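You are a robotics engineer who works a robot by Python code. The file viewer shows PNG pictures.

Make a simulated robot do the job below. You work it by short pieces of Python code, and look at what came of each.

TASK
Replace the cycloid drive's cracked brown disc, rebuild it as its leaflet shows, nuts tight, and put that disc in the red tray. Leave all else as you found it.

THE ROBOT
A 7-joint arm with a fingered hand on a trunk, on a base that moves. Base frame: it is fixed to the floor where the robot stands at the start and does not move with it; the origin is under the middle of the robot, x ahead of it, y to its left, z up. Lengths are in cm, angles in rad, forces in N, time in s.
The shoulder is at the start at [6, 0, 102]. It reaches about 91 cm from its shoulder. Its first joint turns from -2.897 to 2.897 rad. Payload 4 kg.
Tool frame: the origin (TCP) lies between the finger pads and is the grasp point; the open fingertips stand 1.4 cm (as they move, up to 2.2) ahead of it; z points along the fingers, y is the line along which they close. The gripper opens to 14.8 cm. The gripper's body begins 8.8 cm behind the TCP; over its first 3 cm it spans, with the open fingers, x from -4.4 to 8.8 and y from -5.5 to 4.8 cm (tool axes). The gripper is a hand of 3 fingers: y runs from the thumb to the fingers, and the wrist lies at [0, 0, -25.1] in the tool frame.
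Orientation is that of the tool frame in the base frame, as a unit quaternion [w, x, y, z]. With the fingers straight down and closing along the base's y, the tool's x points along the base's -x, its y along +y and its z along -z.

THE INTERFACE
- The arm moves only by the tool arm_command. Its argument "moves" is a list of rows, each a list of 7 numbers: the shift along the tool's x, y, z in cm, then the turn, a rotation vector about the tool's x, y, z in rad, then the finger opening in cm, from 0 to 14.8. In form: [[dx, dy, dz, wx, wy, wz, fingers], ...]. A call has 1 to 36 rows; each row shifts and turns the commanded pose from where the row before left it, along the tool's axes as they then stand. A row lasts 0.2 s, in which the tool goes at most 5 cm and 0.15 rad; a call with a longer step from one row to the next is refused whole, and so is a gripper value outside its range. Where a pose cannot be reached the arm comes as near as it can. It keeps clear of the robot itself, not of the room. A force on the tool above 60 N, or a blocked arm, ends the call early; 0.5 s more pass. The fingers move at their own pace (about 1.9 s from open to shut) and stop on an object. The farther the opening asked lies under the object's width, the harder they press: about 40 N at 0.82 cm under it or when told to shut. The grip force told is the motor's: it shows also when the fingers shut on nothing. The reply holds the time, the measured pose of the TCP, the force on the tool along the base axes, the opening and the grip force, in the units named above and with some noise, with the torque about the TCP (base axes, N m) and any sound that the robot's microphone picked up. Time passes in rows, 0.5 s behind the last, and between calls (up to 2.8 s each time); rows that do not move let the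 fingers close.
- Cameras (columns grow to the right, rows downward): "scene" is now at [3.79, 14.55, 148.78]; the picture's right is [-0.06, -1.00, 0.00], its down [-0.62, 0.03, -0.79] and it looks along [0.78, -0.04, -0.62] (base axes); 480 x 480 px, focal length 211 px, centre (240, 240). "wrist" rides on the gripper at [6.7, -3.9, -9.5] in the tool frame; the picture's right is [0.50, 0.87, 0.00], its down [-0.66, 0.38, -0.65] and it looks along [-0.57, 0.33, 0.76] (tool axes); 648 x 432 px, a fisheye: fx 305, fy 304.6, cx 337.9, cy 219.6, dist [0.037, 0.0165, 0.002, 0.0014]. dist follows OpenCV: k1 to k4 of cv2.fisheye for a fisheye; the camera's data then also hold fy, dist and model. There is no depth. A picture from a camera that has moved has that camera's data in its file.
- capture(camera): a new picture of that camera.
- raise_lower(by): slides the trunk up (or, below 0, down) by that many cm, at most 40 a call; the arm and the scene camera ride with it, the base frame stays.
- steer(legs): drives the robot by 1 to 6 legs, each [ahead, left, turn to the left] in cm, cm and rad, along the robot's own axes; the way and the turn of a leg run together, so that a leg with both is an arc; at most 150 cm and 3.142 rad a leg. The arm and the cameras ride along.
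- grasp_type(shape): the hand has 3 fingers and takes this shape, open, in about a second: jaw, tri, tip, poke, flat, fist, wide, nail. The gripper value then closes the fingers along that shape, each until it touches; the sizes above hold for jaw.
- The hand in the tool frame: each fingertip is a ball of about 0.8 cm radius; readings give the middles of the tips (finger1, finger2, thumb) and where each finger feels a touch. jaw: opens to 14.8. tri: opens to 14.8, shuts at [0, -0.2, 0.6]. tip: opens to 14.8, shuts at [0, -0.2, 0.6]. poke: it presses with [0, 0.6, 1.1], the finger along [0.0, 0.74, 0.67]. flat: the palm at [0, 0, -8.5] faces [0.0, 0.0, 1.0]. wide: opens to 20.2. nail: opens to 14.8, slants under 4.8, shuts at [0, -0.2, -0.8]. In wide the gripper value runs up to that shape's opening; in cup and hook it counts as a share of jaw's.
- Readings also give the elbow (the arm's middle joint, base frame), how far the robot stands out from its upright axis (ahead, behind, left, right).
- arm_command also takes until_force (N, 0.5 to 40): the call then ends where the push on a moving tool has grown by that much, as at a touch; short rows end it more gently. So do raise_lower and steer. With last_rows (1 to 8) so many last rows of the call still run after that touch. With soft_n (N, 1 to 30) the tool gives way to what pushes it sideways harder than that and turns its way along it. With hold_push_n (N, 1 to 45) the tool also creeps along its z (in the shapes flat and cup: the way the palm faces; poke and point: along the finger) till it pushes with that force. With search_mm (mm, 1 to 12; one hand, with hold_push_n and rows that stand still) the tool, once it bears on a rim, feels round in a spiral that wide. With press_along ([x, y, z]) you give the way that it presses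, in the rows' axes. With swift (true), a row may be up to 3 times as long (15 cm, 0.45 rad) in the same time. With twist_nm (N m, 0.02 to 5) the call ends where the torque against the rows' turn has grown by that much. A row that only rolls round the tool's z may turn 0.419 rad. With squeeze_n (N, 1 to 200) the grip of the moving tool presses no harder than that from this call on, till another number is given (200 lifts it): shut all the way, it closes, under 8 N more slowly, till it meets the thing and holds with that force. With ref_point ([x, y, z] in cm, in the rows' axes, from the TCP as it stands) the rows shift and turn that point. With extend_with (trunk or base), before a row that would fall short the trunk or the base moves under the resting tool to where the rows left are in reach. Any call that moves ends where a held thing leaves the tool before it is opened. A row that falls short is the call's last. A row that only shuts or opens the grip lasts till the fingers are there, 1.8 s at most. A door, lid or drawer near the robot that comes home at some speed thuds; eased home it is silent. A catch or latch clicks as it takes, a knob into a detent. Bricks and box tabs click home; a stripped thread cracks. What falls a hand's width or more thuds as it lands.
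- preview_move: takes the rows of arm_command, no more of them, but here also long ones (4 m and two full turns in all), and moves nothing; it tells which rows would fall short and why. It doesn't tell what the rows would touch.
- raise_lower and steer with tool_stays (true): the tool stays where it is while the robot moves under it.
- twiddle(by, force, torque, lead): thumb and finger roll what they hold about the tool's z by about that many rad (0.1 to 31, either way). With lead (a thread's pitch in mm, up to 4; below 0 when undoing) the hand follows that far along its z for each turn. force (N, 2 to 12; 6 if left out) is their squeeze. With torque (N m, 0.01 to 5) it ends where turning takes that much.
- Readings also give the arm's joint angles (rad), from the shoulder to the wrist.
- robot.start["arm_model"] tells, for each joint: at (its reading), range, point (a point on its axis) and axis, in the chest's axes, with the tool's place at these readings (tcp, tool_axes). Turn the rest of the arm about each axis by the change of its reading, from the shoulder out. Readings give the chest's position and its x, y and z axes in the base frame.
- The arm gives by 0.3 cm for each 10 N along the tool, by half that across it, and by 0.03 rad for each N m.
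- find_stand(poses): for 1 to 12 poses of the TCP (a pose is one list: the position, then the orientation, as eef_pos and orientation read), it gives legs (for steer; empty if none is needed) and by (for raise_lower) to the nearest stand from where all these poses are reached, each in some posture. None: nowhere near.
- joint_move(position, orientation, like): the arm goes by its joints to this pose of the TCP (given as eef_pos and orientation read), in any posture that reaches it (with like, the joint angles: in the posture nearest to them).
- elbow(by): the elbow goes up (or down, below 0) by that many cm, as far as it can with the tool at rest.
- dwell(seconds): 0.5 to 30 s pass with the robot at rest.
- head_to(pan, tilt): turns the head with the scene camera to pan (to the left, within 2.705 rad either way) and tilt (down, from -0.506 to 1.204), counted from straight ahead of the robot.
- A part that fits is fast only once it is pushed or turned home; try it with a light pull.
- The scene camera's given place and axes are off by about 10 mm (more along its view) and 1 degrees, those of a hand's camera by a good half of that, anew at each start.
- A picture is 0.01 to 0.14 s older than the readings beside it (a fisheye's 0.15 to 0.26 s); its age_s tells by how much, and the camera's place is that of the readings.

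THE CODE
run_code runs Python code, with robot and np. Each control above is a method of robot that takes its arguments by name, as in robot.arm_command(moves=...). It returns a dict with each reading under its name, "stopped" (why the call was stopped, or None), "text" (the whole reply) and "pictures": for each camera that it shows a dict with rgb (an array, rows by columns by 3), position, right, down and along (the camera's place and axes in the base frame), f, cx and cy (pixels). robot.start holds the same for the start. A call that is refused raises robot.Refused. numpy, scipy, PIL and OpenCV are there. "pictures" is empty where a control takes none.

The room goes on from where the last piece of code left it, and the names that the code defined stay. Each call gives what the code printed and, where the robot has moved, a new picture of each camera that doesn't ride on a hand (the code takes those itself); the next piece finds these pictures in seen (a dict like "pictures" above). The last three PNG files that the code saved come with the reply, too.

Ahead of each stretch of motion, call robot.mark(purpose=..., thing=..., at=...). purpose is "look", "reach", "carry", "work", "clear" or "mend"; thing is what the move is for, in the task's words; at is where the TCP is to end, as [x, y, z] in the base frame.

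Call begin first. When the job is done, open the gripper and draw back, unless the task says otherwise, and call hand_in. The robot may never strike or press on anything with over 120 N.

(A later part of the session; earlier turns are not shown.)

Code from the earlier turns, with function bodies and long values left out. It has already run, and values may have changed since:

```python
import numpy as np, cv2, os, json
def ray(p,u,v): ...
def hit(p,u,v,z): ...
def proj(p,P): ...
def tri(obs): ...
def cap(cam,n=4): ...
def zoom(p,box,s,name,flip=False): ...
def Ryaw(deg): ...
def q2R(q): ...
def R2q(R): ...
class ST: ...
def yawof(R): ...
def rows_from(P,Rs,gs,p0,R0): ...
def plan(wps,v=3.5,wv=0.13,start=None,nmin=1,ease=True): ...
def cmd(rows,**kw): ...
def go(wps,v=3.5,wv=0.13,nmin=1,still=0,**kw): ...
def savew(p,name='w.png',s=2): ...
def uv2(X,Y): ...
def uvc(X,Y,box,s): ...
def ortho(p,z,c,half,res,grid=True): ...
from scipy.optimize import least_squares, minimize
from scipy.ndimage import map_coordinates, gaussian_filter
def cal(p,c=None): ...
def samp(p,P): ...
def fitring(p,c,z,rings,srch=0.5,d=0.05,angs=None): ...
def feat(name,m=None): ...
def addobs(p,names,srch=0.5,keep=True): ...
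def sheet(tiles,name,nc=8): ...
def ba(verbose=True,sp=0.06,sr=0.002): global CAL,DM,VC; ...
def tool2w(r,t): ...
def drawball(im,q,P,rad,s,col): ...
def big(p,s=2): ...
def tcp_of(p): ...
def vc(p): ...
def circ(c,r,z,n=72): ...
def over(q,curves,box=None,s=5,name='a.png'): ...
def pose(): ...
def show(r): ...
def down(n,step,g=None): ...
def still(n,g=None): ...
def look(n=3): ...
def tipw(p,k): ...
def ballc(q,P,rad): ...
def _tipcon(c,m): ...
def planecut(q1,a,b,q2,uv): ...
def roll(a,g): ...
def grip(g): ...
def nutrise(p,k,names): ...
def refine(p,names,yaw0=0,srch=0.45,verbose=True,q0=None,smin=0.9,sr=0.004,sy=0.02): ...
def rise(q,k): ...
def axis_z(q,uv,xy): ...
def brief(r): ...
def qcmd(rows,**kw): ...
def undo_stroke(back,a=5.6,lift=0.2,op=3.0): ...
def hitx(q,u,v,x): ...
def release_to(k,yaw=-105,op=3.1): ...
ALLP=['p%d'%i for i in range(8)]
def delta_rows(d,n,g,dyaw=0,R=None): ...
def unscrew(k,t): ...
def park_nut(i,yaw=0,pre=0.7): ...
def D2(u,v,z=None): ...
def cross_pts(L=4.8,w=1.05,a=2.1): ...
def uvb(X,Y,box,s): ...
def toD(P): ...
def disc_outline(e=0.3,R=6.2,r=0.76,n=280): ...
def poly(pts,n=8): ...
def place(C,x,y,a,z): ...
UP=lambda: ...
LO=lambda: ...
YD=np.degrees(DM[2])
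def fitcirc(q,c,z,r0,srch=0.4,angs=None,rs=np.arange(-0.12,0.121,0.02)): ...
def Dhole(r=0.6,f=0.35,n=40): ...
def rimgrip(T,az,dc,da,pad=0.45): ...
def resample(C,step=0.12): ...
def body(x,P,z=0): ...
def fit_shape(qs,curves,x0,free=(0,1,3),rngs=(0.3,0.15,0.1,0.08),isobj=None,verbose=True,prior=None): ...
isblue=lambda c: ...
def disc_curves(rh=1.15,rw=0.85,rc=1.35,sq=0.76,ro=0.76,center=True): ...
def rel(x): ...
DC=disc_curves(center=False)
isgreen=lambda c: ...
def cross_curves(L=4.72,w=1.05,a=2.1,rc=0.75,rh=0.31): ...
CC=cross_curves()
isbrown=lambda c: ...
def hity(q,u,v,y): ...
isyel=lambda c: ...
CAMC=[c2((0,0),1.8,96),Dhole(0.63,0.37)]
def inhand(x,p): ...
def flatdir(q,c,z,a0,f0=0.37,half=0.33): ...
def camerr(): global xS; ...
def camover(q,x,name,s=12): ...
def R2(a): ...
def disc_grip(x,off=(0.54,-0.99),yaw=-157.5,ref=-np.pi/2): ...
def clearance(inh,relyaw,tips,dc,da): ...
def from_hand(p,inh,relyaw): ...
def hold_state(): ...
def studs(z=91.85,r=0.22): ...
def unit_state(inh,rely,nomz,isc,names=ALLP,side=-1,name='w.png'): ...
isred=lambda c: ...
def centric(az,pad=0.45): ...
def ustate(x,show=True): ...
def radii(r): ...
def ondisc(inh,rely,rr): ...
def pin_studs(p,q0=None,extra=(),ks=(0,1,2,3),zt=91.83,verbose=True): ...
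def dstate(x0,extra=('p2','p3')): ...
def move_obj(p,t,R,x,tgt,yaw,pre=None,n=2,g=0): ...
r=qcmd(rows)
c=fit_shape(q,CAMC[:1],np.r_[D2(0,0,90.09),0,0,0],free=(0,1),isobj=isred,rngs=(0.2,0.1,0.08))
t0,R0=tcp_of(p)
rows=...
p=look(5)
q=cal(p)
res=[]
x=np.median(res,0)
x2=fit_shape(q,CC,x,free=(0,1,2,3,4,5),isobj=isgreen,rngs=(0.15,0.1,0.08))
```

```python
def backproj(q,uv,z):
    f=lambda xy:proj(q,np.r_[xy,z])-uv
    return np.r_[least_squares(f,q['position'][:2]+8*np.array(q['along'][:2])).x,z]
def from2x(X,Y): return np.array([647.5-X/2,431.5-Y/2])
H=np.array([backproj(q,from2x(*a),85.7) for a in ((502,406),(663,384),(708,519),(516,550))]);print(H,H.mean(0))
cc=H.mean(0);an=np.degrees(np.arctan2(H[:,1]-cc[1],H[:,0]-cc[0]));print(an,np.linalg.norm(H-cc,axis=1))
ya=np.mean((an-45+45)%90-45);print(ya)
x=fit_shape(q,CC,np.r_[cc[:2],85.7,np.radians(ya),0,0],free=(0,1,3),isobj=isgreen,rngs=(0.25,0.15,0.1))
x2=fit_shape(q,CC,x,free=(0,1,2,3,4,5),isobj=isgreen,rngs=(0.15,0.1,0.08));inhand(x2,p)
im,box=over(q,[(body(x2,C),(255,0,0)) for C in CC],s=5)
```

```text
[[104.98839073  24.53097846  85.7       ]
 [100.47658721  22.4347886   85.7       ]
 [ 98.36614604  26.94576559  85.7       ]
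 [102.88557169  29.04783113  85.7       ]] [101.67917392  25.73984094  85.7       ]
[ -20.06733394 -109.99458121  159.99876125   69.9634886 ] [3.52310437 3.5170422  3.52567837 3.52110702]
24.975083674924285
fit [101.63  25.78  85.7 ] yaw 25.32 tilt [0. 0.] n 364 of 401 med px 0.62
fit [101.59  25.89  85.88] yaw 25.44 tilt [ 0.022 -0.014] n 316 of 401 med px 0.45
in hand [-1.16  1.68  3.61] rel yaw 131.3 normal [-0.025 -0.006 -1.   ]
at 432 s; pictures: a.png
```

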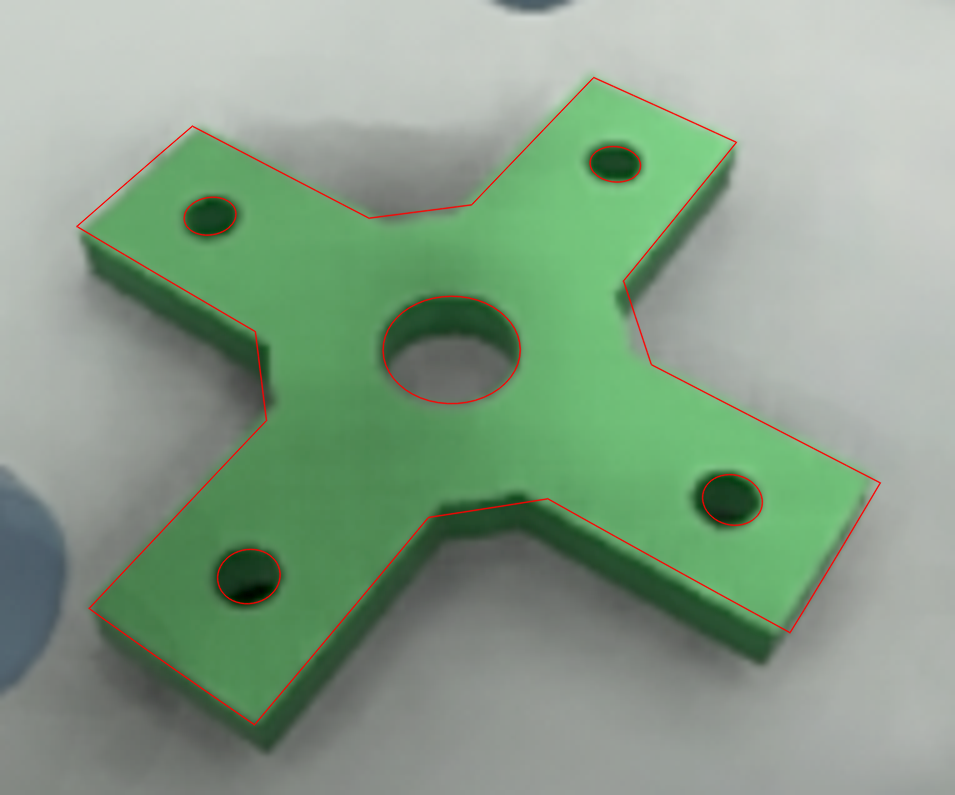

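```python
def crossmodel(L=4.66,w=1.02,nf=2.0,rh=0.325,rc=0.75):
    pts=[]
    for k in range(4):
        a=np.pi/4+k*np.pi/2;u=np.array([np.cos(a),np.sin(a)]);v=np.array([-u[1],u[0]]);s=nf*2**.5-w
        pts+=[s*u-w*v,L*u-w*v,L*u+w*v,s*u+w*v]
    pts=np.array(pts+[pts[0]]);O=np.vstack([pts[i]+(pts[i+1]-pts[i])*np.linspace(0,1,12,endpoint=False)[:,None] for i in range(16)]+[pts[:1]])
    return [O,circ([0,0],rc,0)[:,:2]]+[circ(3.5*np.array([np.cos(a),np.sin(a)]),rh,0)[:,:2] for a in np.pi/4+np.arange(4)*np.pi/2]
CC=crossmodel()
x=fit_shape(q,CC,np.r_[cc[:2],85.7,np.radians(ya),0,0],free=(0,1,3),isobj=isgreen,rngs=(0.15,0.1))
x2=fit_shape(q,CC,x,free=(0,1,2,3,4,5),isobj=isgreen,rngs=(0.1,0.08))
xC=x.copy();ps=np.degrees(x[3])
T=np.r_[x[:2]+1.63*np.array([np.cos(np.radians(ps+90)),np.sin(np.radians(ps+90))]),86.8]
robot.mark(purpose="reach",thing="green cross",at=[T[0],T[1],86.4])
t0,R0=tcp_of(p)
rows=plan([(T+[0,0,0.8],ps-120,8.4),(T,ps-120,8.4)],v=1.0,wv=0.1,start=(t0,R0))
qcmd(rows)
r=qcmd(down(8,0.1,8.4),until_force=3);print(radii(r))
p=look(5);q=cal(p);savew(p,'w.png');x2=fit_shape(q,CC,x,free=(0,1,2,3,4,5),isobj=isgreen,rngs=(0.2,0.1,0.08));inhand(x2,p)
```

```text
fit [101.67  25.76  85.7 ] yaw 24.54 tilt [0. 0.] n 306 of 402 med px 0.53
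fit [101.63  25.88  85.84] yaw 24.10 tilt [ 0.002 -0.002] n 286 of 402 med px 0.32
t 433.4 tcp [101.04, 27.24, 86.71] yaw -95.9 F [-0.1, 0.2, 0.4] T [0.01, 0.01, 0.02] w 8.36 gf 0.0 j7 0.656  []
t 435.0 tcp [100.94, 27.04, 86.46] yaw -95.8 F [-0.1, 0.3, 1.2] T [-0.07, -0.04, -0.01] w 8.34 gf 0.1 j7 0.658 stopped in row 6: the force on the tool changed by as much as was asked; the commanded pose now lies on the row's line, as far along as the tool got []
([4.99, 5.0, 5.01], [None, [-4.37, 2.52, 1.52], None])
fit [101.64  25.74  85.73] yaw 26.12 tilt [0.001 0.002] n 278 of 402 med px 0.33
in hand [-1.23  0.83  0.73] rel yaw 121.9 normal [ 0.003  0.004 -1.   ]
at 435 s; pictures: scene, w.png
```

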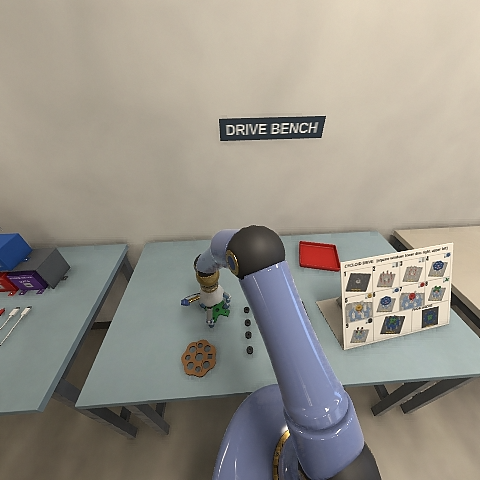

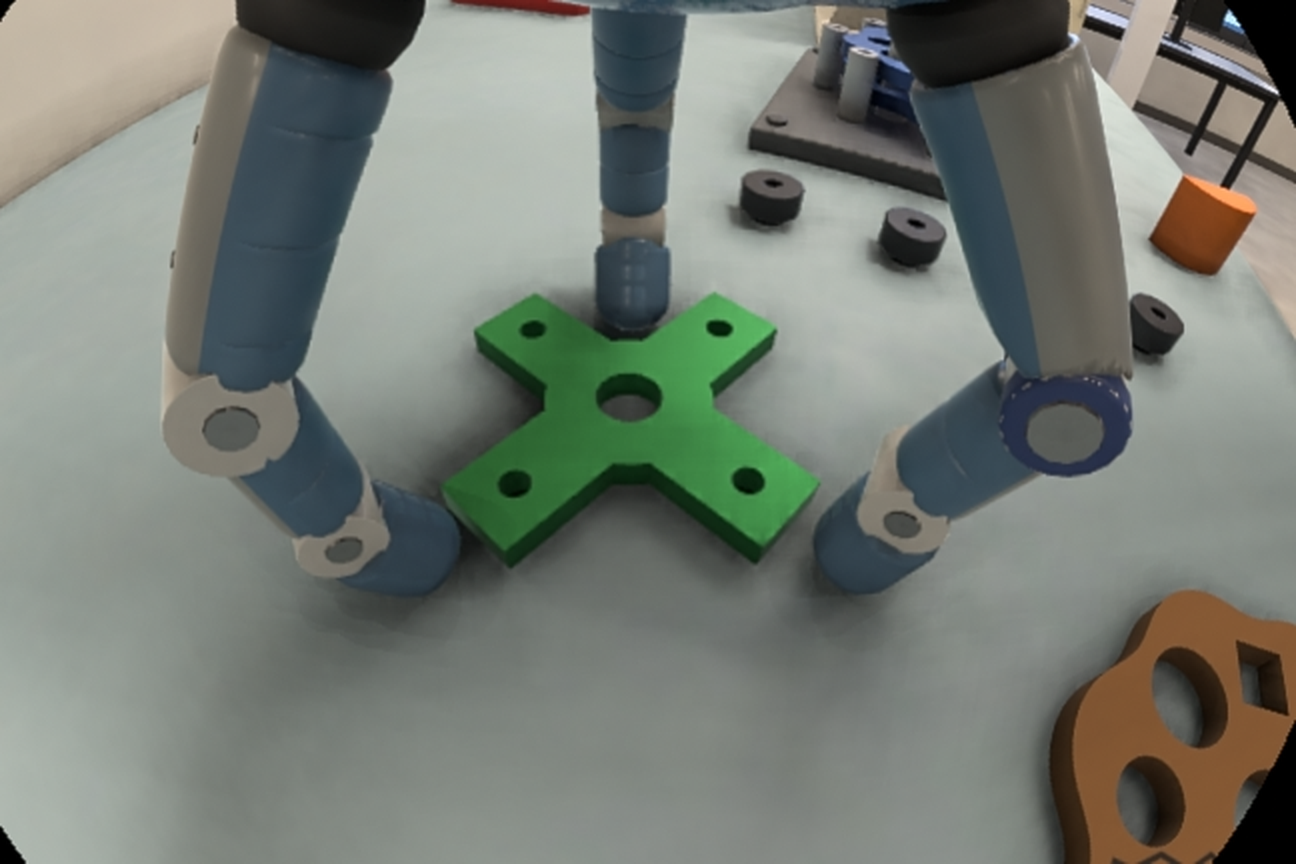

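```python
robot.mark(purpose="carry",thing="green cross onto the studs",at=D2(0,1.63,91.7).tolist())
r=qcmd(grip(0)+still(8,0),squeeze_n=6,hold_push_n=5);print(radii(r))
p=look(5);q=cal(p);savew(p,'w.png');x2=fit_shape(q,CC,x2,free=(0,1,2,3,4,5),isobj=isgreen,rngs=(0.2,0.1,0.08));inhand(x2,p)
```

```text
t 438.2 tcp [100.93, 27.06, 86.44] yaw -95.8 F [0.46, -0.25, 5.23] T [-0.02, -0.16, -0.02] w 6.82 gf 6.3 j7 0.656  []
([4.1, 4.4, 4.06], [[3.33, 1.95, 0.98], [-3.48, 2.01, 0.9], [-0.09, -3.47, 0.69]])
fit [101.66  25.56  85.74] yaw 24.68 tilt [-0.007 -0.007] n 233 of 402 med px 0.36
in hand [-1.42  0.88  0.69] rel yaw 120.5 normal [ 0.011 -0.006 -1.   ]
at 438 s; pictures: scene, w.png
```

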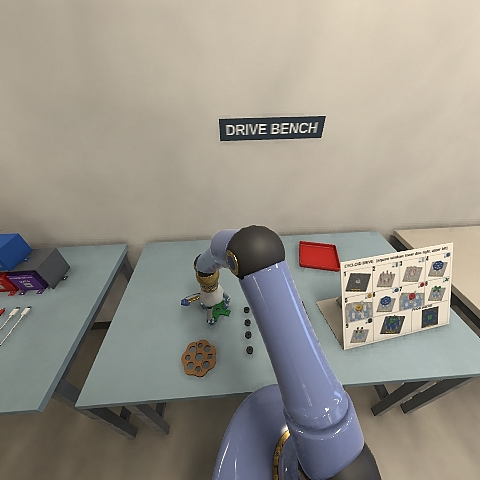

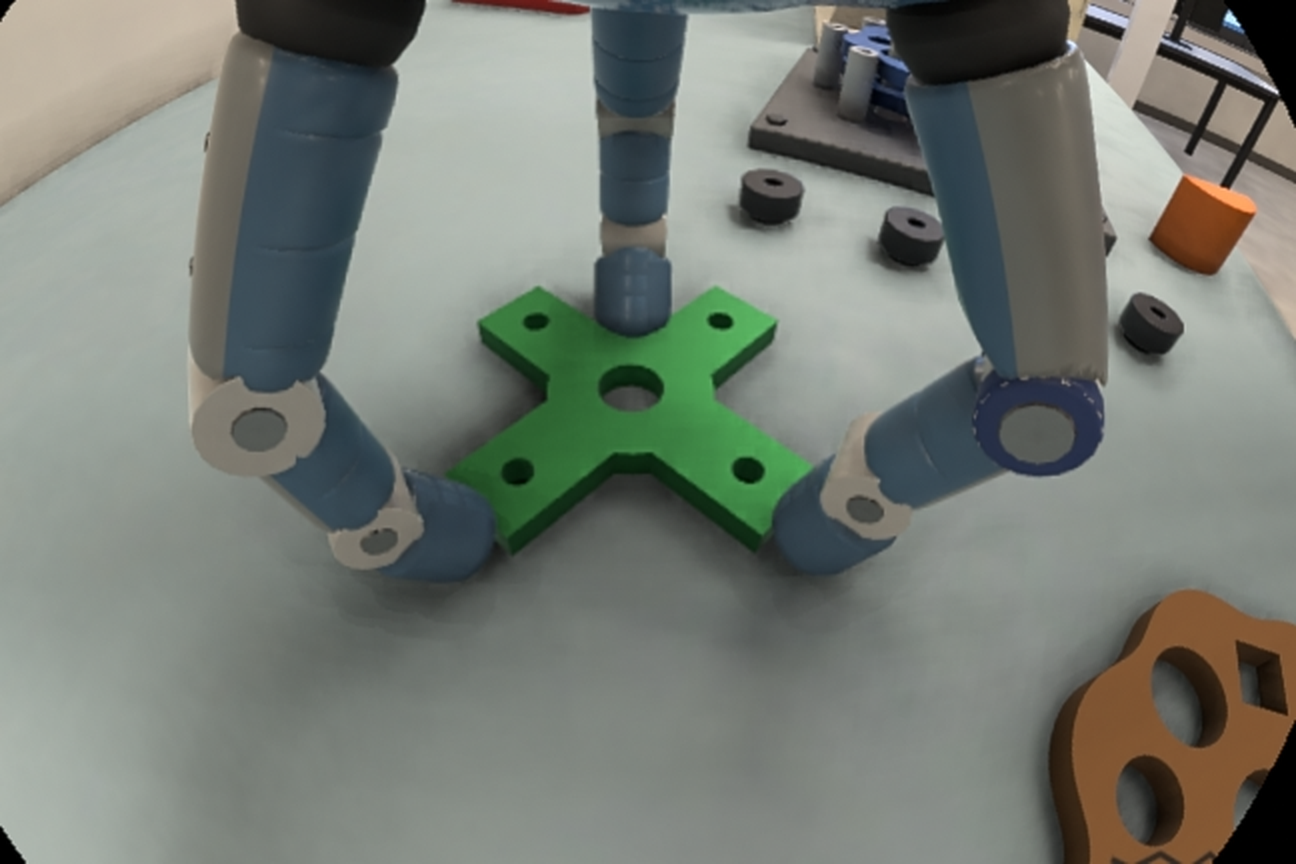

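```python
r=qcmd(down(1,-0.3,0)+down(2,-0.7,0)+still(2,0));print(radii(r))
def holes_fit(q,x0,verbose=True):
    """pose of the cross from its five holes and its outline"""
    x=fit_shape(q,CC,x0,free=(0,1,2,3,4,5),isobj=None,rngs=(0.25,0.15),verbose=False,prior=[.3,.3,.3,.05,.05,.05])
    for it in range(2):
        ob=[]
        for k,(cx,rr) in enumerate([(np.zeros(2),0.75)]+[(3.5*np.array([np.cos(a),np.sin(a)]),0.325) for a in np.pi/4+np.arange(4)*np.pi/2]):
            f=body(x,cx[None])[0];cc,s=fitring(q,f[:2],f[2],[(rr,-1 if k else 0)],0.2)
            if s>0.5: ob.append((cx,proj(q,cc)))
        res=lambda y:np.r_[np.concatenate([(proj(q,body(y,cx[None])[0])-uv)/0.3 for cx,uv in ob]),(y[4:]-x0[4:])/0.03]
        o=least_squares(res,x,loss='soft_l1');x=o.x
    if verbose: print('cross',np.round(x[:3],2),'yaw %.2f'%np.degrees(x[3]),'tilt',np.round(x[4:],3),len(ob),'rms %.2f'%(0.3*np.sqrt(np.mean(o.fun[:-2]**2))))
    return x
p=look(5);q=cal(p);savew(p,'w.png')
x3=holes_fit(q,from_hand(p,[-1.42,0.88,0.85],120.5));inhand(x3,p)
```

```text
t 439.4 tcp [100.88, 27.25, 87.53] yaw -95.7 F [0.4, 0.1, 0.2] T [-0.01, 0.03, -0.03] w 5.55 gf 5.6 j7 0.653 stopped in row 4: the held thing left the tool; the commanded pose is now the measured one []
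([3.5, 3.83, 3.24], [[2.86, 1.87, 1.5], [-3.25, 1.81, 1.36], None])
Traceback (most recent call last):
  File "code125", line 16, in <module>
    x3=holes_fit(q,from_hand(p,[-1.42,0.88,0.85],120.5));inhand(x3,p)
  File "code125", line 12, in holes_fit
    o=least_squares(res,x,loss='soft_l1');x=o.x
  File "code125", line 11, in <lambda>
    res=lambda y:np.r_[np.concatenate([(proj(q,body(y,cx[None])[0])-uv)/0.3 for cx,uv in ob]),(y[4:]-x0[4:])/0.03]
                       ~~~~~~~~~~~~~~^^^^^^^^^^^^^^^^^^^^^^^^^^^^^^^^^^^^^^^^^^^^^^^^^^^^^^^^
ValueError: need at least one array to concatenate
at 440 s; pictures: scene, w.png
```

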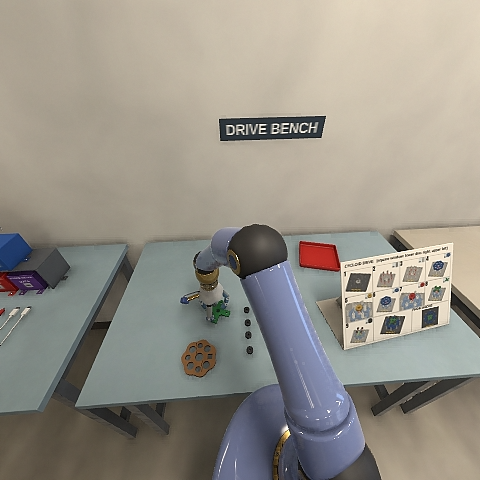

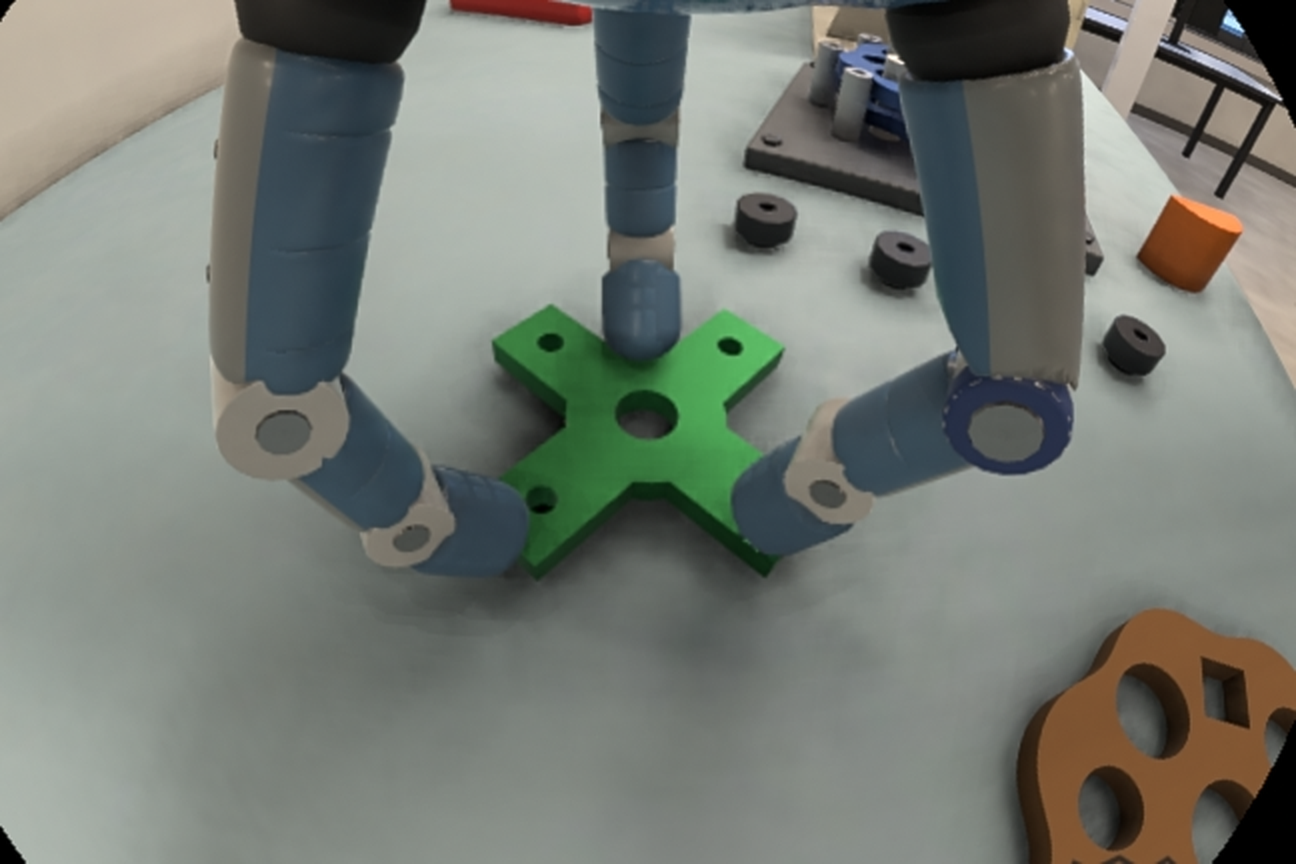

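```python
t,R=tcp_of(p)
pts=[(550,342),(730,346),(540,500),(646,415)]
ps=np.radians(25)
loc=[3.5*np.array([np.cos(a),np.sin(a)]) for a in np.radians([-45,-135,45])]+[np.zeros(2)]
res=lambda y:np.concatenate([proj(q,body(y,l[None])[0])-from2x(*a) for l,a in zip(loc,pts)])
y=least_squares(res,np.r_[101.6,25.6,85.9,ps,0,0]).x;print(np.round(y,3),np.round(res(y),1))
y=fit_shape(q,CC,y,free=(0,1,2,3,4,5),isobj=isgreen,rngs=(0.15,0.1,0.08));inhand(y,p)
print(np.round(body(y,np.array([4.66*np.array([np.cos(a),np.sin(a)]) for a in np.radians([-45,-135,45,135])])),2))
im,box=over(q,[(body(y,C),(255,0,0)) for C in CC],s=5)
```

```text
[ 1.01274e+02  2.55900e+01  8.59370e+01  4.48000e-01 -2.00000e-02
 -6.00000e-02] [-0.1  0.   0.  -0.1  0.  -0.1  0.   0.3]
fit [101.26  25.57  85.86] yaw 26.09 tilt [-0.043 -0.074] n 234 of 402 med px 0.36
in hand [-1.65  0.55  1.66] rel yaw 121.8 normal [ 0.041 -0.082 -0.996]
[[105.66  24.07  86.25]
 [ 99.75  21.16  85.94]
 [102.77  29.97  85.78]
 [ 96.87  27.07  85.46]]
at 440 s; pictures: a.png
```

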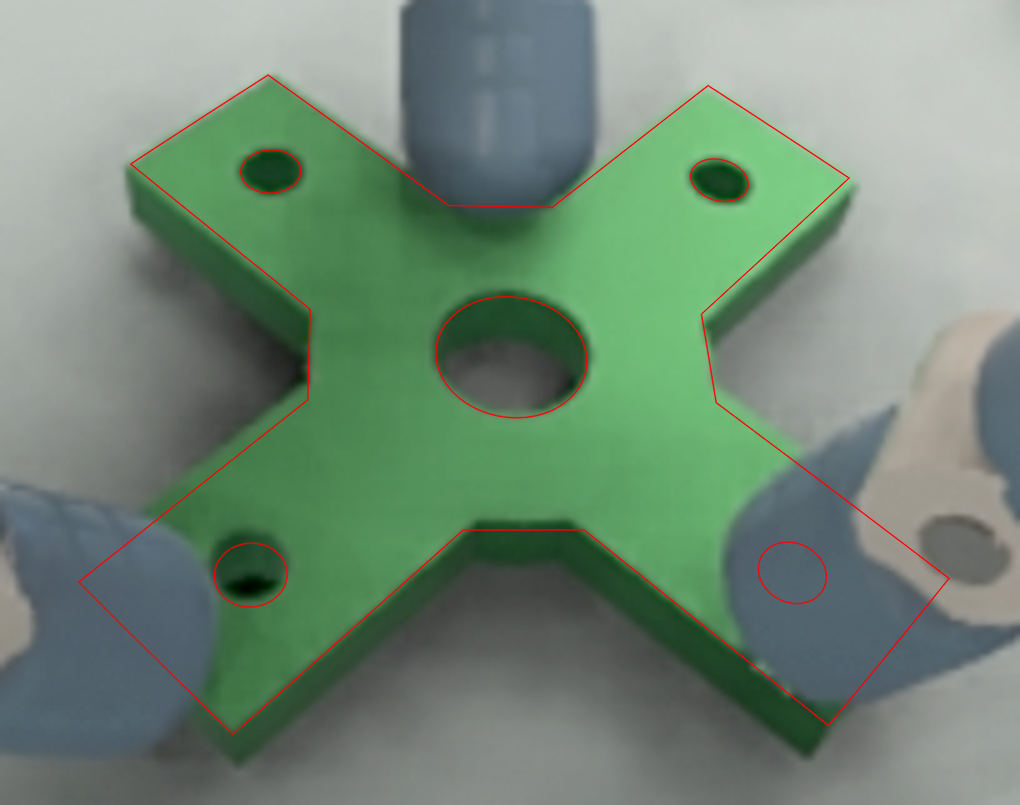

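```python
robot.mark(purpose="mend",thing="green cross: pinch it again",at=[100.7,27.1,86.45])
r=qcmd(down(1,0.28,0)+still(1,0)+grip(8.4)+still(2,8.4));print(radii(r))
def cross_holes(q,x0,free=(0,1,2,3,4,5),srch=0.45,ks=(0,1,2,3,4),verbose=True,tp=0.03):
    x=np.array(x0,float);free=list(free)
    for it in range(3):
        ob=[]
        for k,(cx,rr) in enumerate([(np.zeros(2),0.75)]+[(3.5*np.array([np.cos(a),np.sin(a)]),0.33) for a in np.pi/4+np.arange(4)*np.pi/2]):
            if k not in ks: continue
            f=body(x,cx[None])[0];cc,s=fitring(q,f[:2],f[2],[(rr,0)],srch if it==0 else 0.15,d=0.06)
            if s>0.55: ob.append((cx,proj(q,cc),k,round(s,2)))
        def res(y):
            xx=x.copy();xx[free]=y
            return np.r_[np.concatenate([(proj(q,body(xx,cx[None])[0])-uv)/0.3 for cx,uv,_,_ in ob]),(xx[4:]-np.array(x0)[4:])/tp,(xx[2]-x0[2])/0.5]
        o=least_squares(res,x[free],loss='soft_l1');x[free]=o.x
    if verbose: print('cross',np.round(x[:3],2),'yaw %.2f'%np.degrees(x[3]),'tilt',np.round(x[4:],3),[(k,float(s)) for _,_,k,s in ob],'rms %.2f'%(0.3*np.sqrt(np.mean(o.fun[:-3]**2))))
    return x
p=look(5);q=cal(p);savew(p,'w.png')
x=cross_holes(q,np.r_[101.27,25.6,85.7,np.radians(25.7),0,0]);inhand(x,p)
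```

```text
t 441.9 tcp [101.03, 27.18, 87.24] yaw -95.8 F [0.08, -0.06, -0.29] T [0.02, 0.0, 0.01] w 8.38 gf 0.2 j7 0.653  []
([5.03, 5.03, 5.05], None)
cross [101.49  25.54  85.7 ] yaw 26.11 tilt [ 0.002 -0.   ] [(0, 0.82), (1, 0.98), (2, 1.0), (3, 1.0), (4, 0.97)] rms 0.07
in hand [-1.6   0.63  1.53] rel yaw 121.9 normal [ 0.001 -0.004 -1.   ]
at 442 s; pictures: scene, w.png
```

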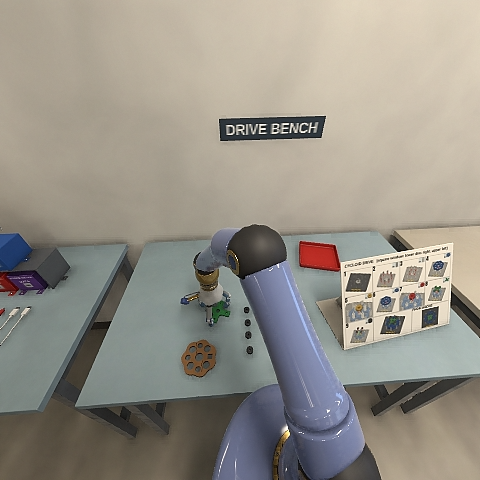

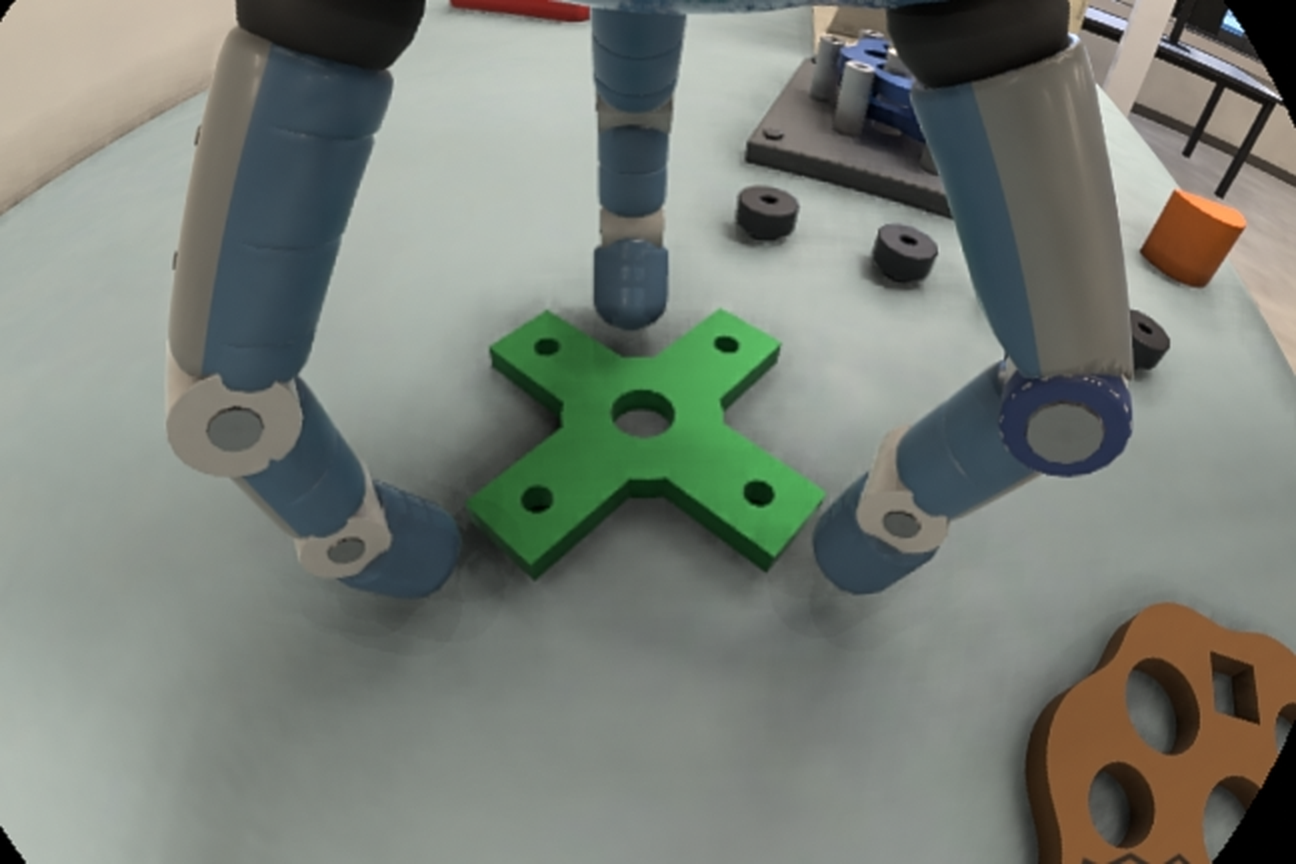

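```python
ps=np.degrees(x[3]);t0,R0=tcp_of(p)
T=np.r_[x[:2]+1.62*np.array([np.cos(np.radians(ps+90)),np.sin(np.radians(ps+90))]),86.65]
rows=plan([(T,ps-120,8.4)],v=0.35,wv=0.1,start=(t0,R0),ease=False)+down(6,0.08,8.4)
r=qcmd(rows,until_force=3);print(radii(r))
r=qcmd(grip(0)+still(12,0),squeeze_n=12,hold_push_n=7);print(radii(r))
p=look(5);q=cal(p);savew(p,'w.png')
x=cross_holes(q,x);inhand(x,p)
```

```text
t 443.8 tcp [100.52, 27.02, 86.53] yaw -94.0 F [-0.5, 0.4, 0.6] T [-0.06, -0.03, -0.03] w 8.39 gf 0.0 j7 0.637 stopped in row 7: the force on the tool changed by as much as was asked; the commanded pose now lies on the row's line, as far along as the tool got []
([5.03, 5.03, 5.05], [None, [-4.63, 2.3, 1.53], None])
t 447.9 tcp [100.7, 26.94, 86.41] yaw -93.9 F [-0.37, -0.43, 7.06] T [-0.1, -0.02, 0.08] w 6.69 gf 11.8 j7 0.637  []
([4.13, 4.25, 3.96], [[3.18, 1.86, 0.65], [-3.51, 1.95, 0.89], [-0.08, -3.67, 0.83]])
cross [101.56  25.33  85.63] yaw 26.50 tilt [ 0.002 -0.   ] [(0, 0.82), (1, 0.96), (2, 0.99), (3, 0.99), (4, 0.97)] rms 0.07
in hand [-1.55  0.96  0.79] rel yaw 120.4 normal [-0.     0.008 -1.   ]
at 448 s; pictures: scene, w.png
```

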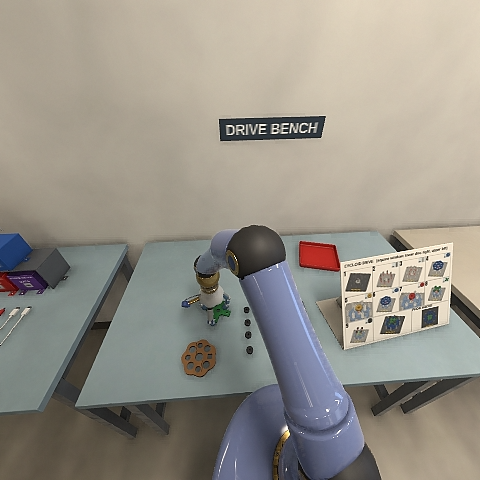

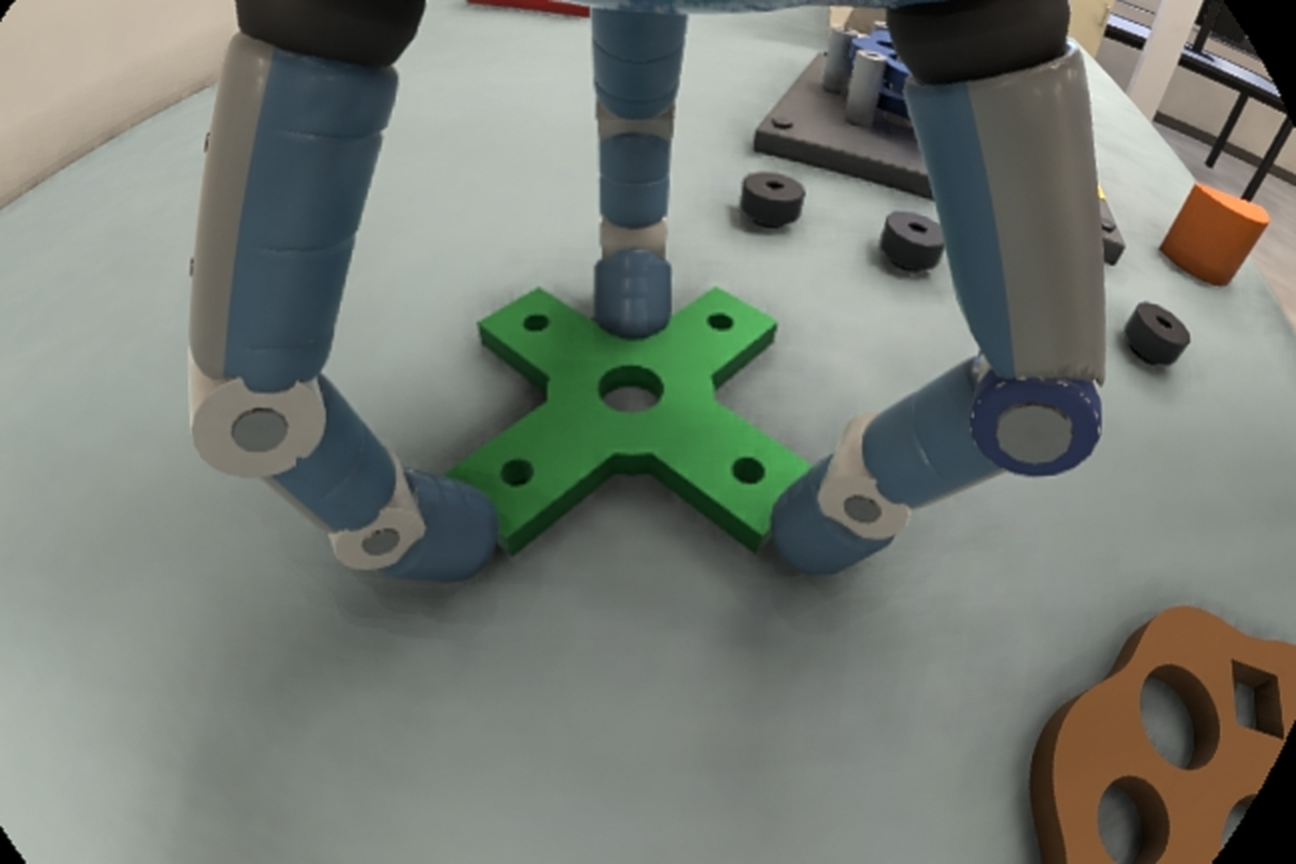

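```python
robot.mark(purpose="carry",thing="green cross onto the studs",at=D2(0,1.63,92.2).tolist())
r=qcmd(down(9,-0.08,0)+still(2,0));print(radii(r))
p=look(5);q=cal(p);savew(p,'w.png')
x=cross_holes(q,x);inhand(x,p)
```

```text
t 450.1 tcp [100.59, 27.03, 86.97] yaw -94.1 F [0.38, -0.15, 4.58] T [0.08, 0.03, -0.01] w 5.75 gf 11.8 j7 0.632  []
([3.62, 3.84, 3.33], [[2.86, 2.08, 1.36], [-3.37, 1.75, 1.46], [-0.31, -3.59, 1.34]])
cross [101.38  25.27  85.53] yaw 25.66 tilt [-0.007  0.004] [(0, 0.77), (1, 0.97), (2, 0.75), (3, 0.99), (4, 0.96)] rms 0.24
in hand [-1.71  0.91  1.43] rel yaw 119.8 normal [ 0.013  0.007 -1.   ]
at 450 s; pictures: scene, w.png
```

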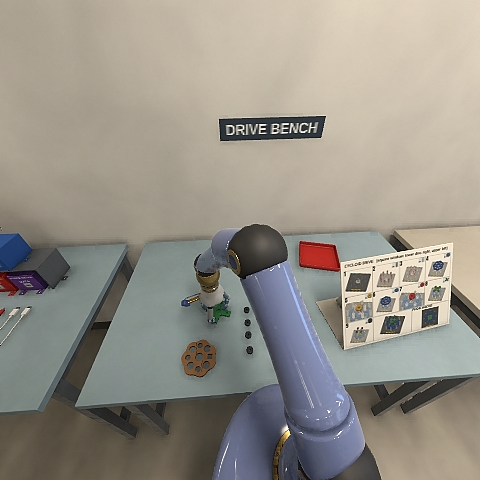

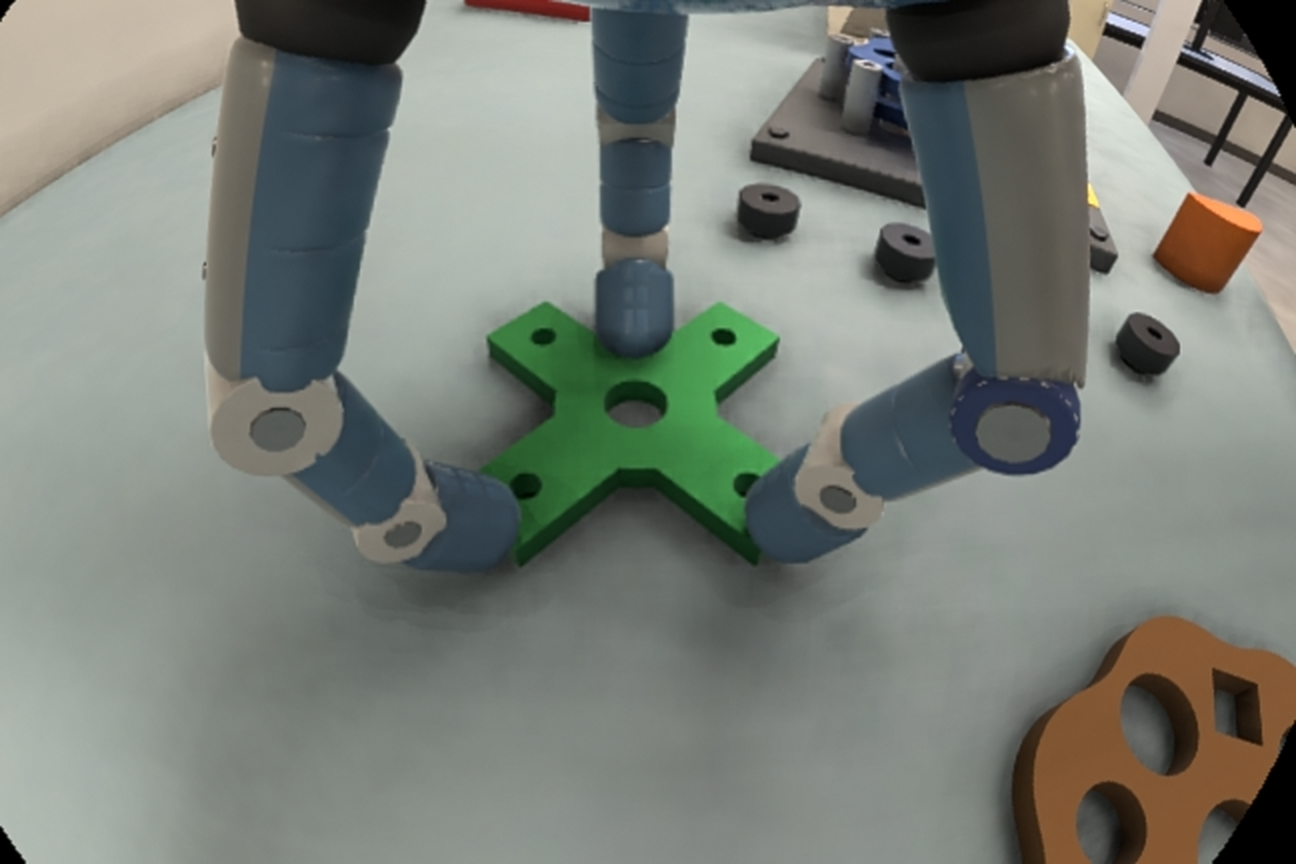

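```python
r=qcmd(down(4,-0.1,0)+down(3,-0.25,0)+still(2,0));print(radii(r))
p=look(5);q=cal(p);savew(p,'w.png')
x=cross_holes(q,from_hand(p,[-1.68,0.88,1.4],119.8));inhand(x,p)
x2=fit_shape(q,CC,x,free=(0,1,2,3,4,5),isobj=isgreen,rngs=(0.15,0.1,0.08));inhand(x2,p)
```

```text
t 452.0 tcp [100.59, 26.98, 87.98] yaw -94.0 F [0.06, 0.11, -1.21] T [0.01, -0.02, -0.02] w 5.71 gf 12.2 j7 0.628  []
([3.67, 3.84, 3.43], [[2.87, 1.99, 1.48], [-3.36, 1.85, 1.4], [-0.41, -3.71, 1.48]])
cross [101.35  25.24  86.56] yaw 26.33 tilt [-0.005  0.002] [(0, 0.88), (1, 0.79), (2, 0.68), (3, 0.99), (4, 0.96)] rms 0.28
in hand [-1.68  0.87  1.41] rel yaw 120.4 normal [ 0.01   0.006 -1.   ]
fit [101.31  25.3   86.55] yaw 26.33 tilt [-0.029 -0.021] n 237 of 402 med px 0.37
in hand [-1.63  0.83  1.42] rel yaw 120.4 normal [ 0.033 -0.018 -0.999]
at 452 s; pictures: scene, w.png
```

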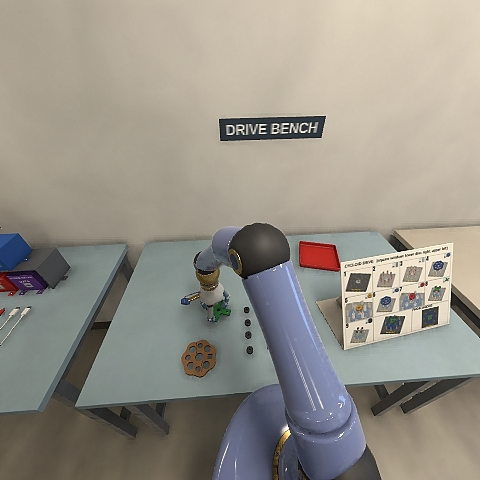

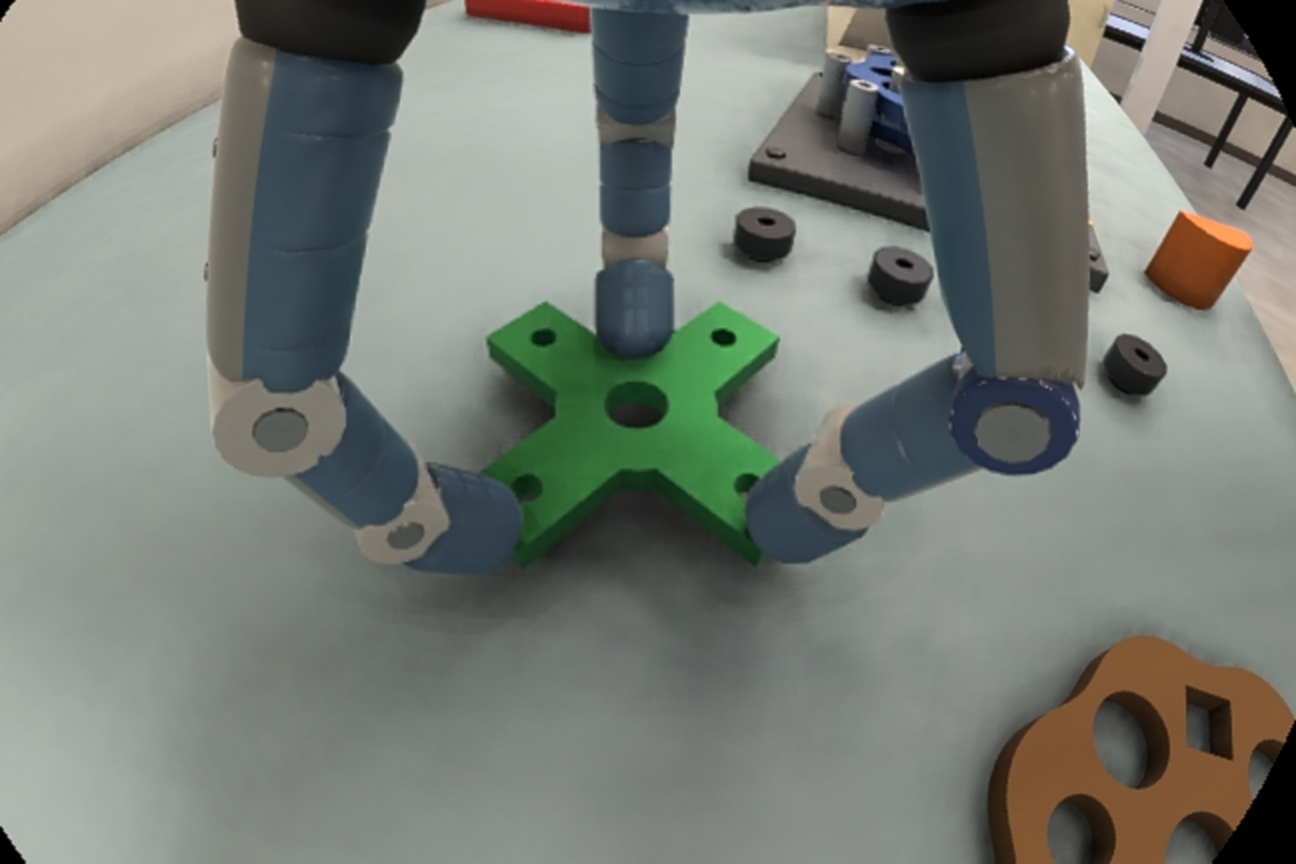

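```python
t0,R0=tcp_of(p);inhC=np.array([-1.67,0.86,1.41]);relC=120.3
yawC=YD-relC;T=D2(0,0,92.9)-Ryaw(yawC).apply(inhC);print(T)
rows=plan([([99.6,22.5,90.0],-98,0),([97.6,14.5,94.0],-107,0),([95.4,4.5,94.7],-117.5,0),(T,yawC,0)],v=2.3,wv=0.1,start=(t0,R0))
# soften the start
rows=[[a/3 for a in rows[0][:6]]+[0],[a*2/3 for a in rows[0][:6]]+[0]]+rows[1:]+still(2,0)
r=qcmd(rows);print(radii(r))
p=look(5);savew(p,'w.png')
q,t,R=refine(p,ALLP,smin=1.15)
x=cross_holes(q,np.r_[t+R.apply(inhC),np.radians(yawof(R)+relC),0,0]);print(rel(x),np.round(R.inv().apply(x[:3]-t),2))
```

```text
[94.94071769  2.22537051 94.31      ]
t 455.5 tcp [94.98, 2.36, 94.56] yaw -119.6 F [-0.46, -0.03, -0.92] T [0.06, -0.02, -0.02] w 5.7 gf 11.6 j7 0.447  []
([3.67, 3.84, 3.48], [[2.86, 2.09, 1.52], [-3.28, 1.96, 1.42], [-0.42, -3.72, 1.39]])
pinned on ['p1', 'p2', 'p3', 'p5', 'p7'] rms 0.41 shift [-0.1   0.01  0.01] rot [-0.0005  0.0006  0.0025] tcp [94.88  2.37 94.57] yaw -119.5
cross [94.82  0.39 93.08] yaw 0.88 tilt [-0.02   0.018] [(0, 0.95), (1, 1.0), (2, 0.77), (3, 1.0), (4, 1.0)] rms 0.28
([-0.04, 0.04, 93.08], 0.12) [-1.75  0.93  1.51]
at 456 s; pictures: scene, w.png
```

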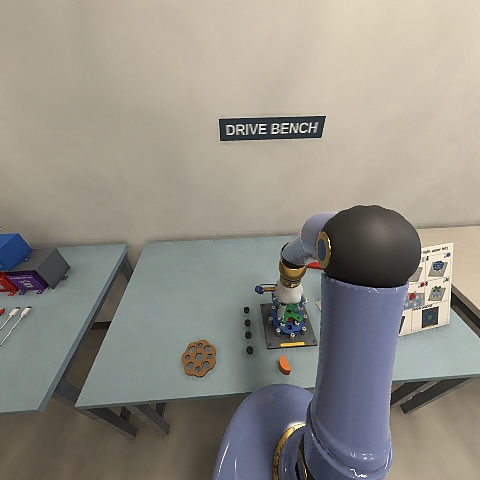

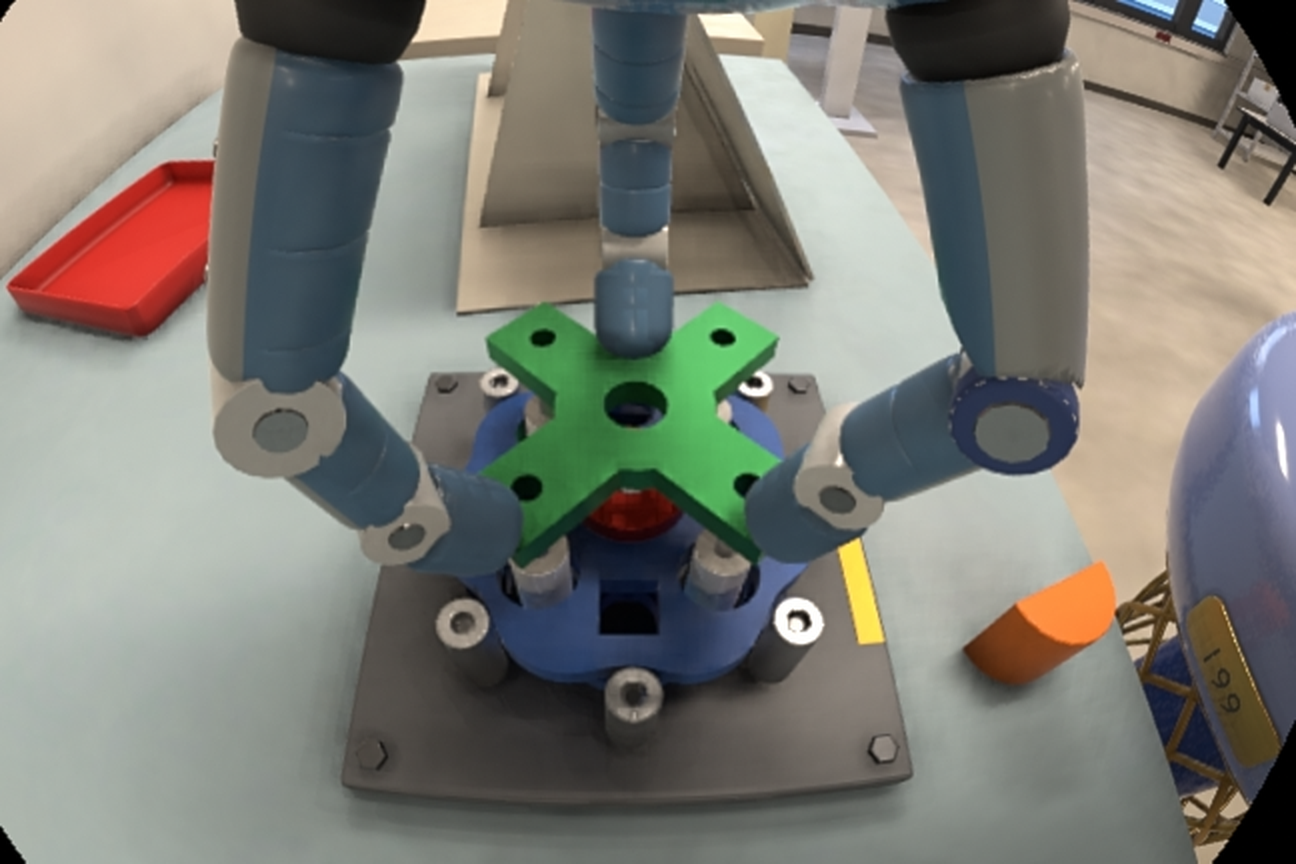

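```python
def cross_fine(q,x0,verbose=True):
    """edges of the top face that border something else directly (no side wall behind), sub-pixel"""
    x=np.array(x0,float)
    PN=[resample(C) for C in CC];P=np.vstack([a for a,b in PN]);N=np.vstack([b for a,b in PN])
    sgn=np.concatenate([np.full(len(a),1 if i==0 else -1) for i,(a,b) in enumerate(PN)]);N=N*sgn[:,None]
    kind=np.concatenate([np.full(len(a),i) for i,(a,b) in enumerate(PN)])
    im=q['rgb'].astype(np.float32);dil=np.zeros(3)
    for rng in (0.16,0.1,0.1):
        o=np.arange(-rng-0.06,rng+0.061,0.01)
        X=body(x,(P[:,None]+o[None,:,None]*N[:,None]).reshape(-1,2));uv=proj(q,X)
        v=np.stack([map_coordinates(im[...,k],[uv[:,1],uv[:,0]],order=3,mode='nearest') for k in range(3)],-1).reshape(len(P),len(o),3)
        inside=v[:,:3].mean(1);outside=v[:,-3:].mean(1)
        ok=isgreen(inside)&(inside[:,1]>70)&(np.linalg.norm(inside-outside,axis=1)>25)
        Nw=body(x,P+N)-body(x,P);facing=((q['position']-body(x,P))*Nw).sum(1)>0
        finger=(outside[:,2]>1.15*outside[:,0])&(outside[:,2]>outside[:,1])
        ok&=~finger
        ok&=~((kind==0)&facing&~isgreen(outside))
        d=outside-inside;s=((v-inside[:,None])*d[:,None]).sum(-1)/np.maximum((d*d).sum(1),1)[:,None]
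        off=o[0]+0.01*(np.clip(1-s,0,1).sum(1)-0.5)
        u0=proj(q,body(x,P));ob=proj(q,body(x,P+off[:,None]*N));T=np.c_[-N[:,1],N[:,0]];tt=proj(q,body(x,P+0.05*T))-u0;nn=np.c_[tt[:,1],-tt[:,0]];nn/=np.linalg.norm(nn,axis=1)[:,None]
        grp=np.minimum(kind,2)
        def res(y):
            Pp=P[ok]+y[6+grp[ok]][:,None]*N[ok]
            return np.r_[((proj(q,body(y[:6],Pp))-ob[ok])*nn[ok]).sum(1),y[6:]/0.05,y[4:6]/0.02]
        o_=least_squares(res,np.r_[x,dil],loss='cauchy',f_scale=0.5);x=o_.x[:6];dil=o_.x[6:]
    if verbose: print('fine',np.round(x[:3],2),'yaw %.2f'%np.degrees(x[3]),'tilt',np.round(x[4:],3),'dil',np.round(dil,3),'n',ok.sum(),'med %.2f'%np.median(abs(o_.fun)))
    return x
x0=np.r_[t+R.apply([-1.62,0.84,1.33]),np.radians(yawof(R)+relC),0,0]
x=cross_fine(q,x0);print(rel(x),np.round(R.inv().apply(x[:3]-t),2))
cur=[(body(x,C),(255,0,0)) for C in CC]+[(circ(feat('n%d'%k),0.8,90.1),(255,255,0)) for k in range(4)]+[(circ(feat('p%d'%k),0.7,89.4),(0,255,255)) for k in (1,2,3,5,7)]
im,box=over(q,cur,s=5)
```

```text
fine [94.81  0.47 93.12] yaw 1.05 tilt [-0.012  0.007] dil [ 0.073 -0.048 -0.024] n 275 med 0.19
([-0.05, 0.12, 93.12], 0.29) [-1.68  0.88  1.46]
at 456 s; pictures: a.png
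```

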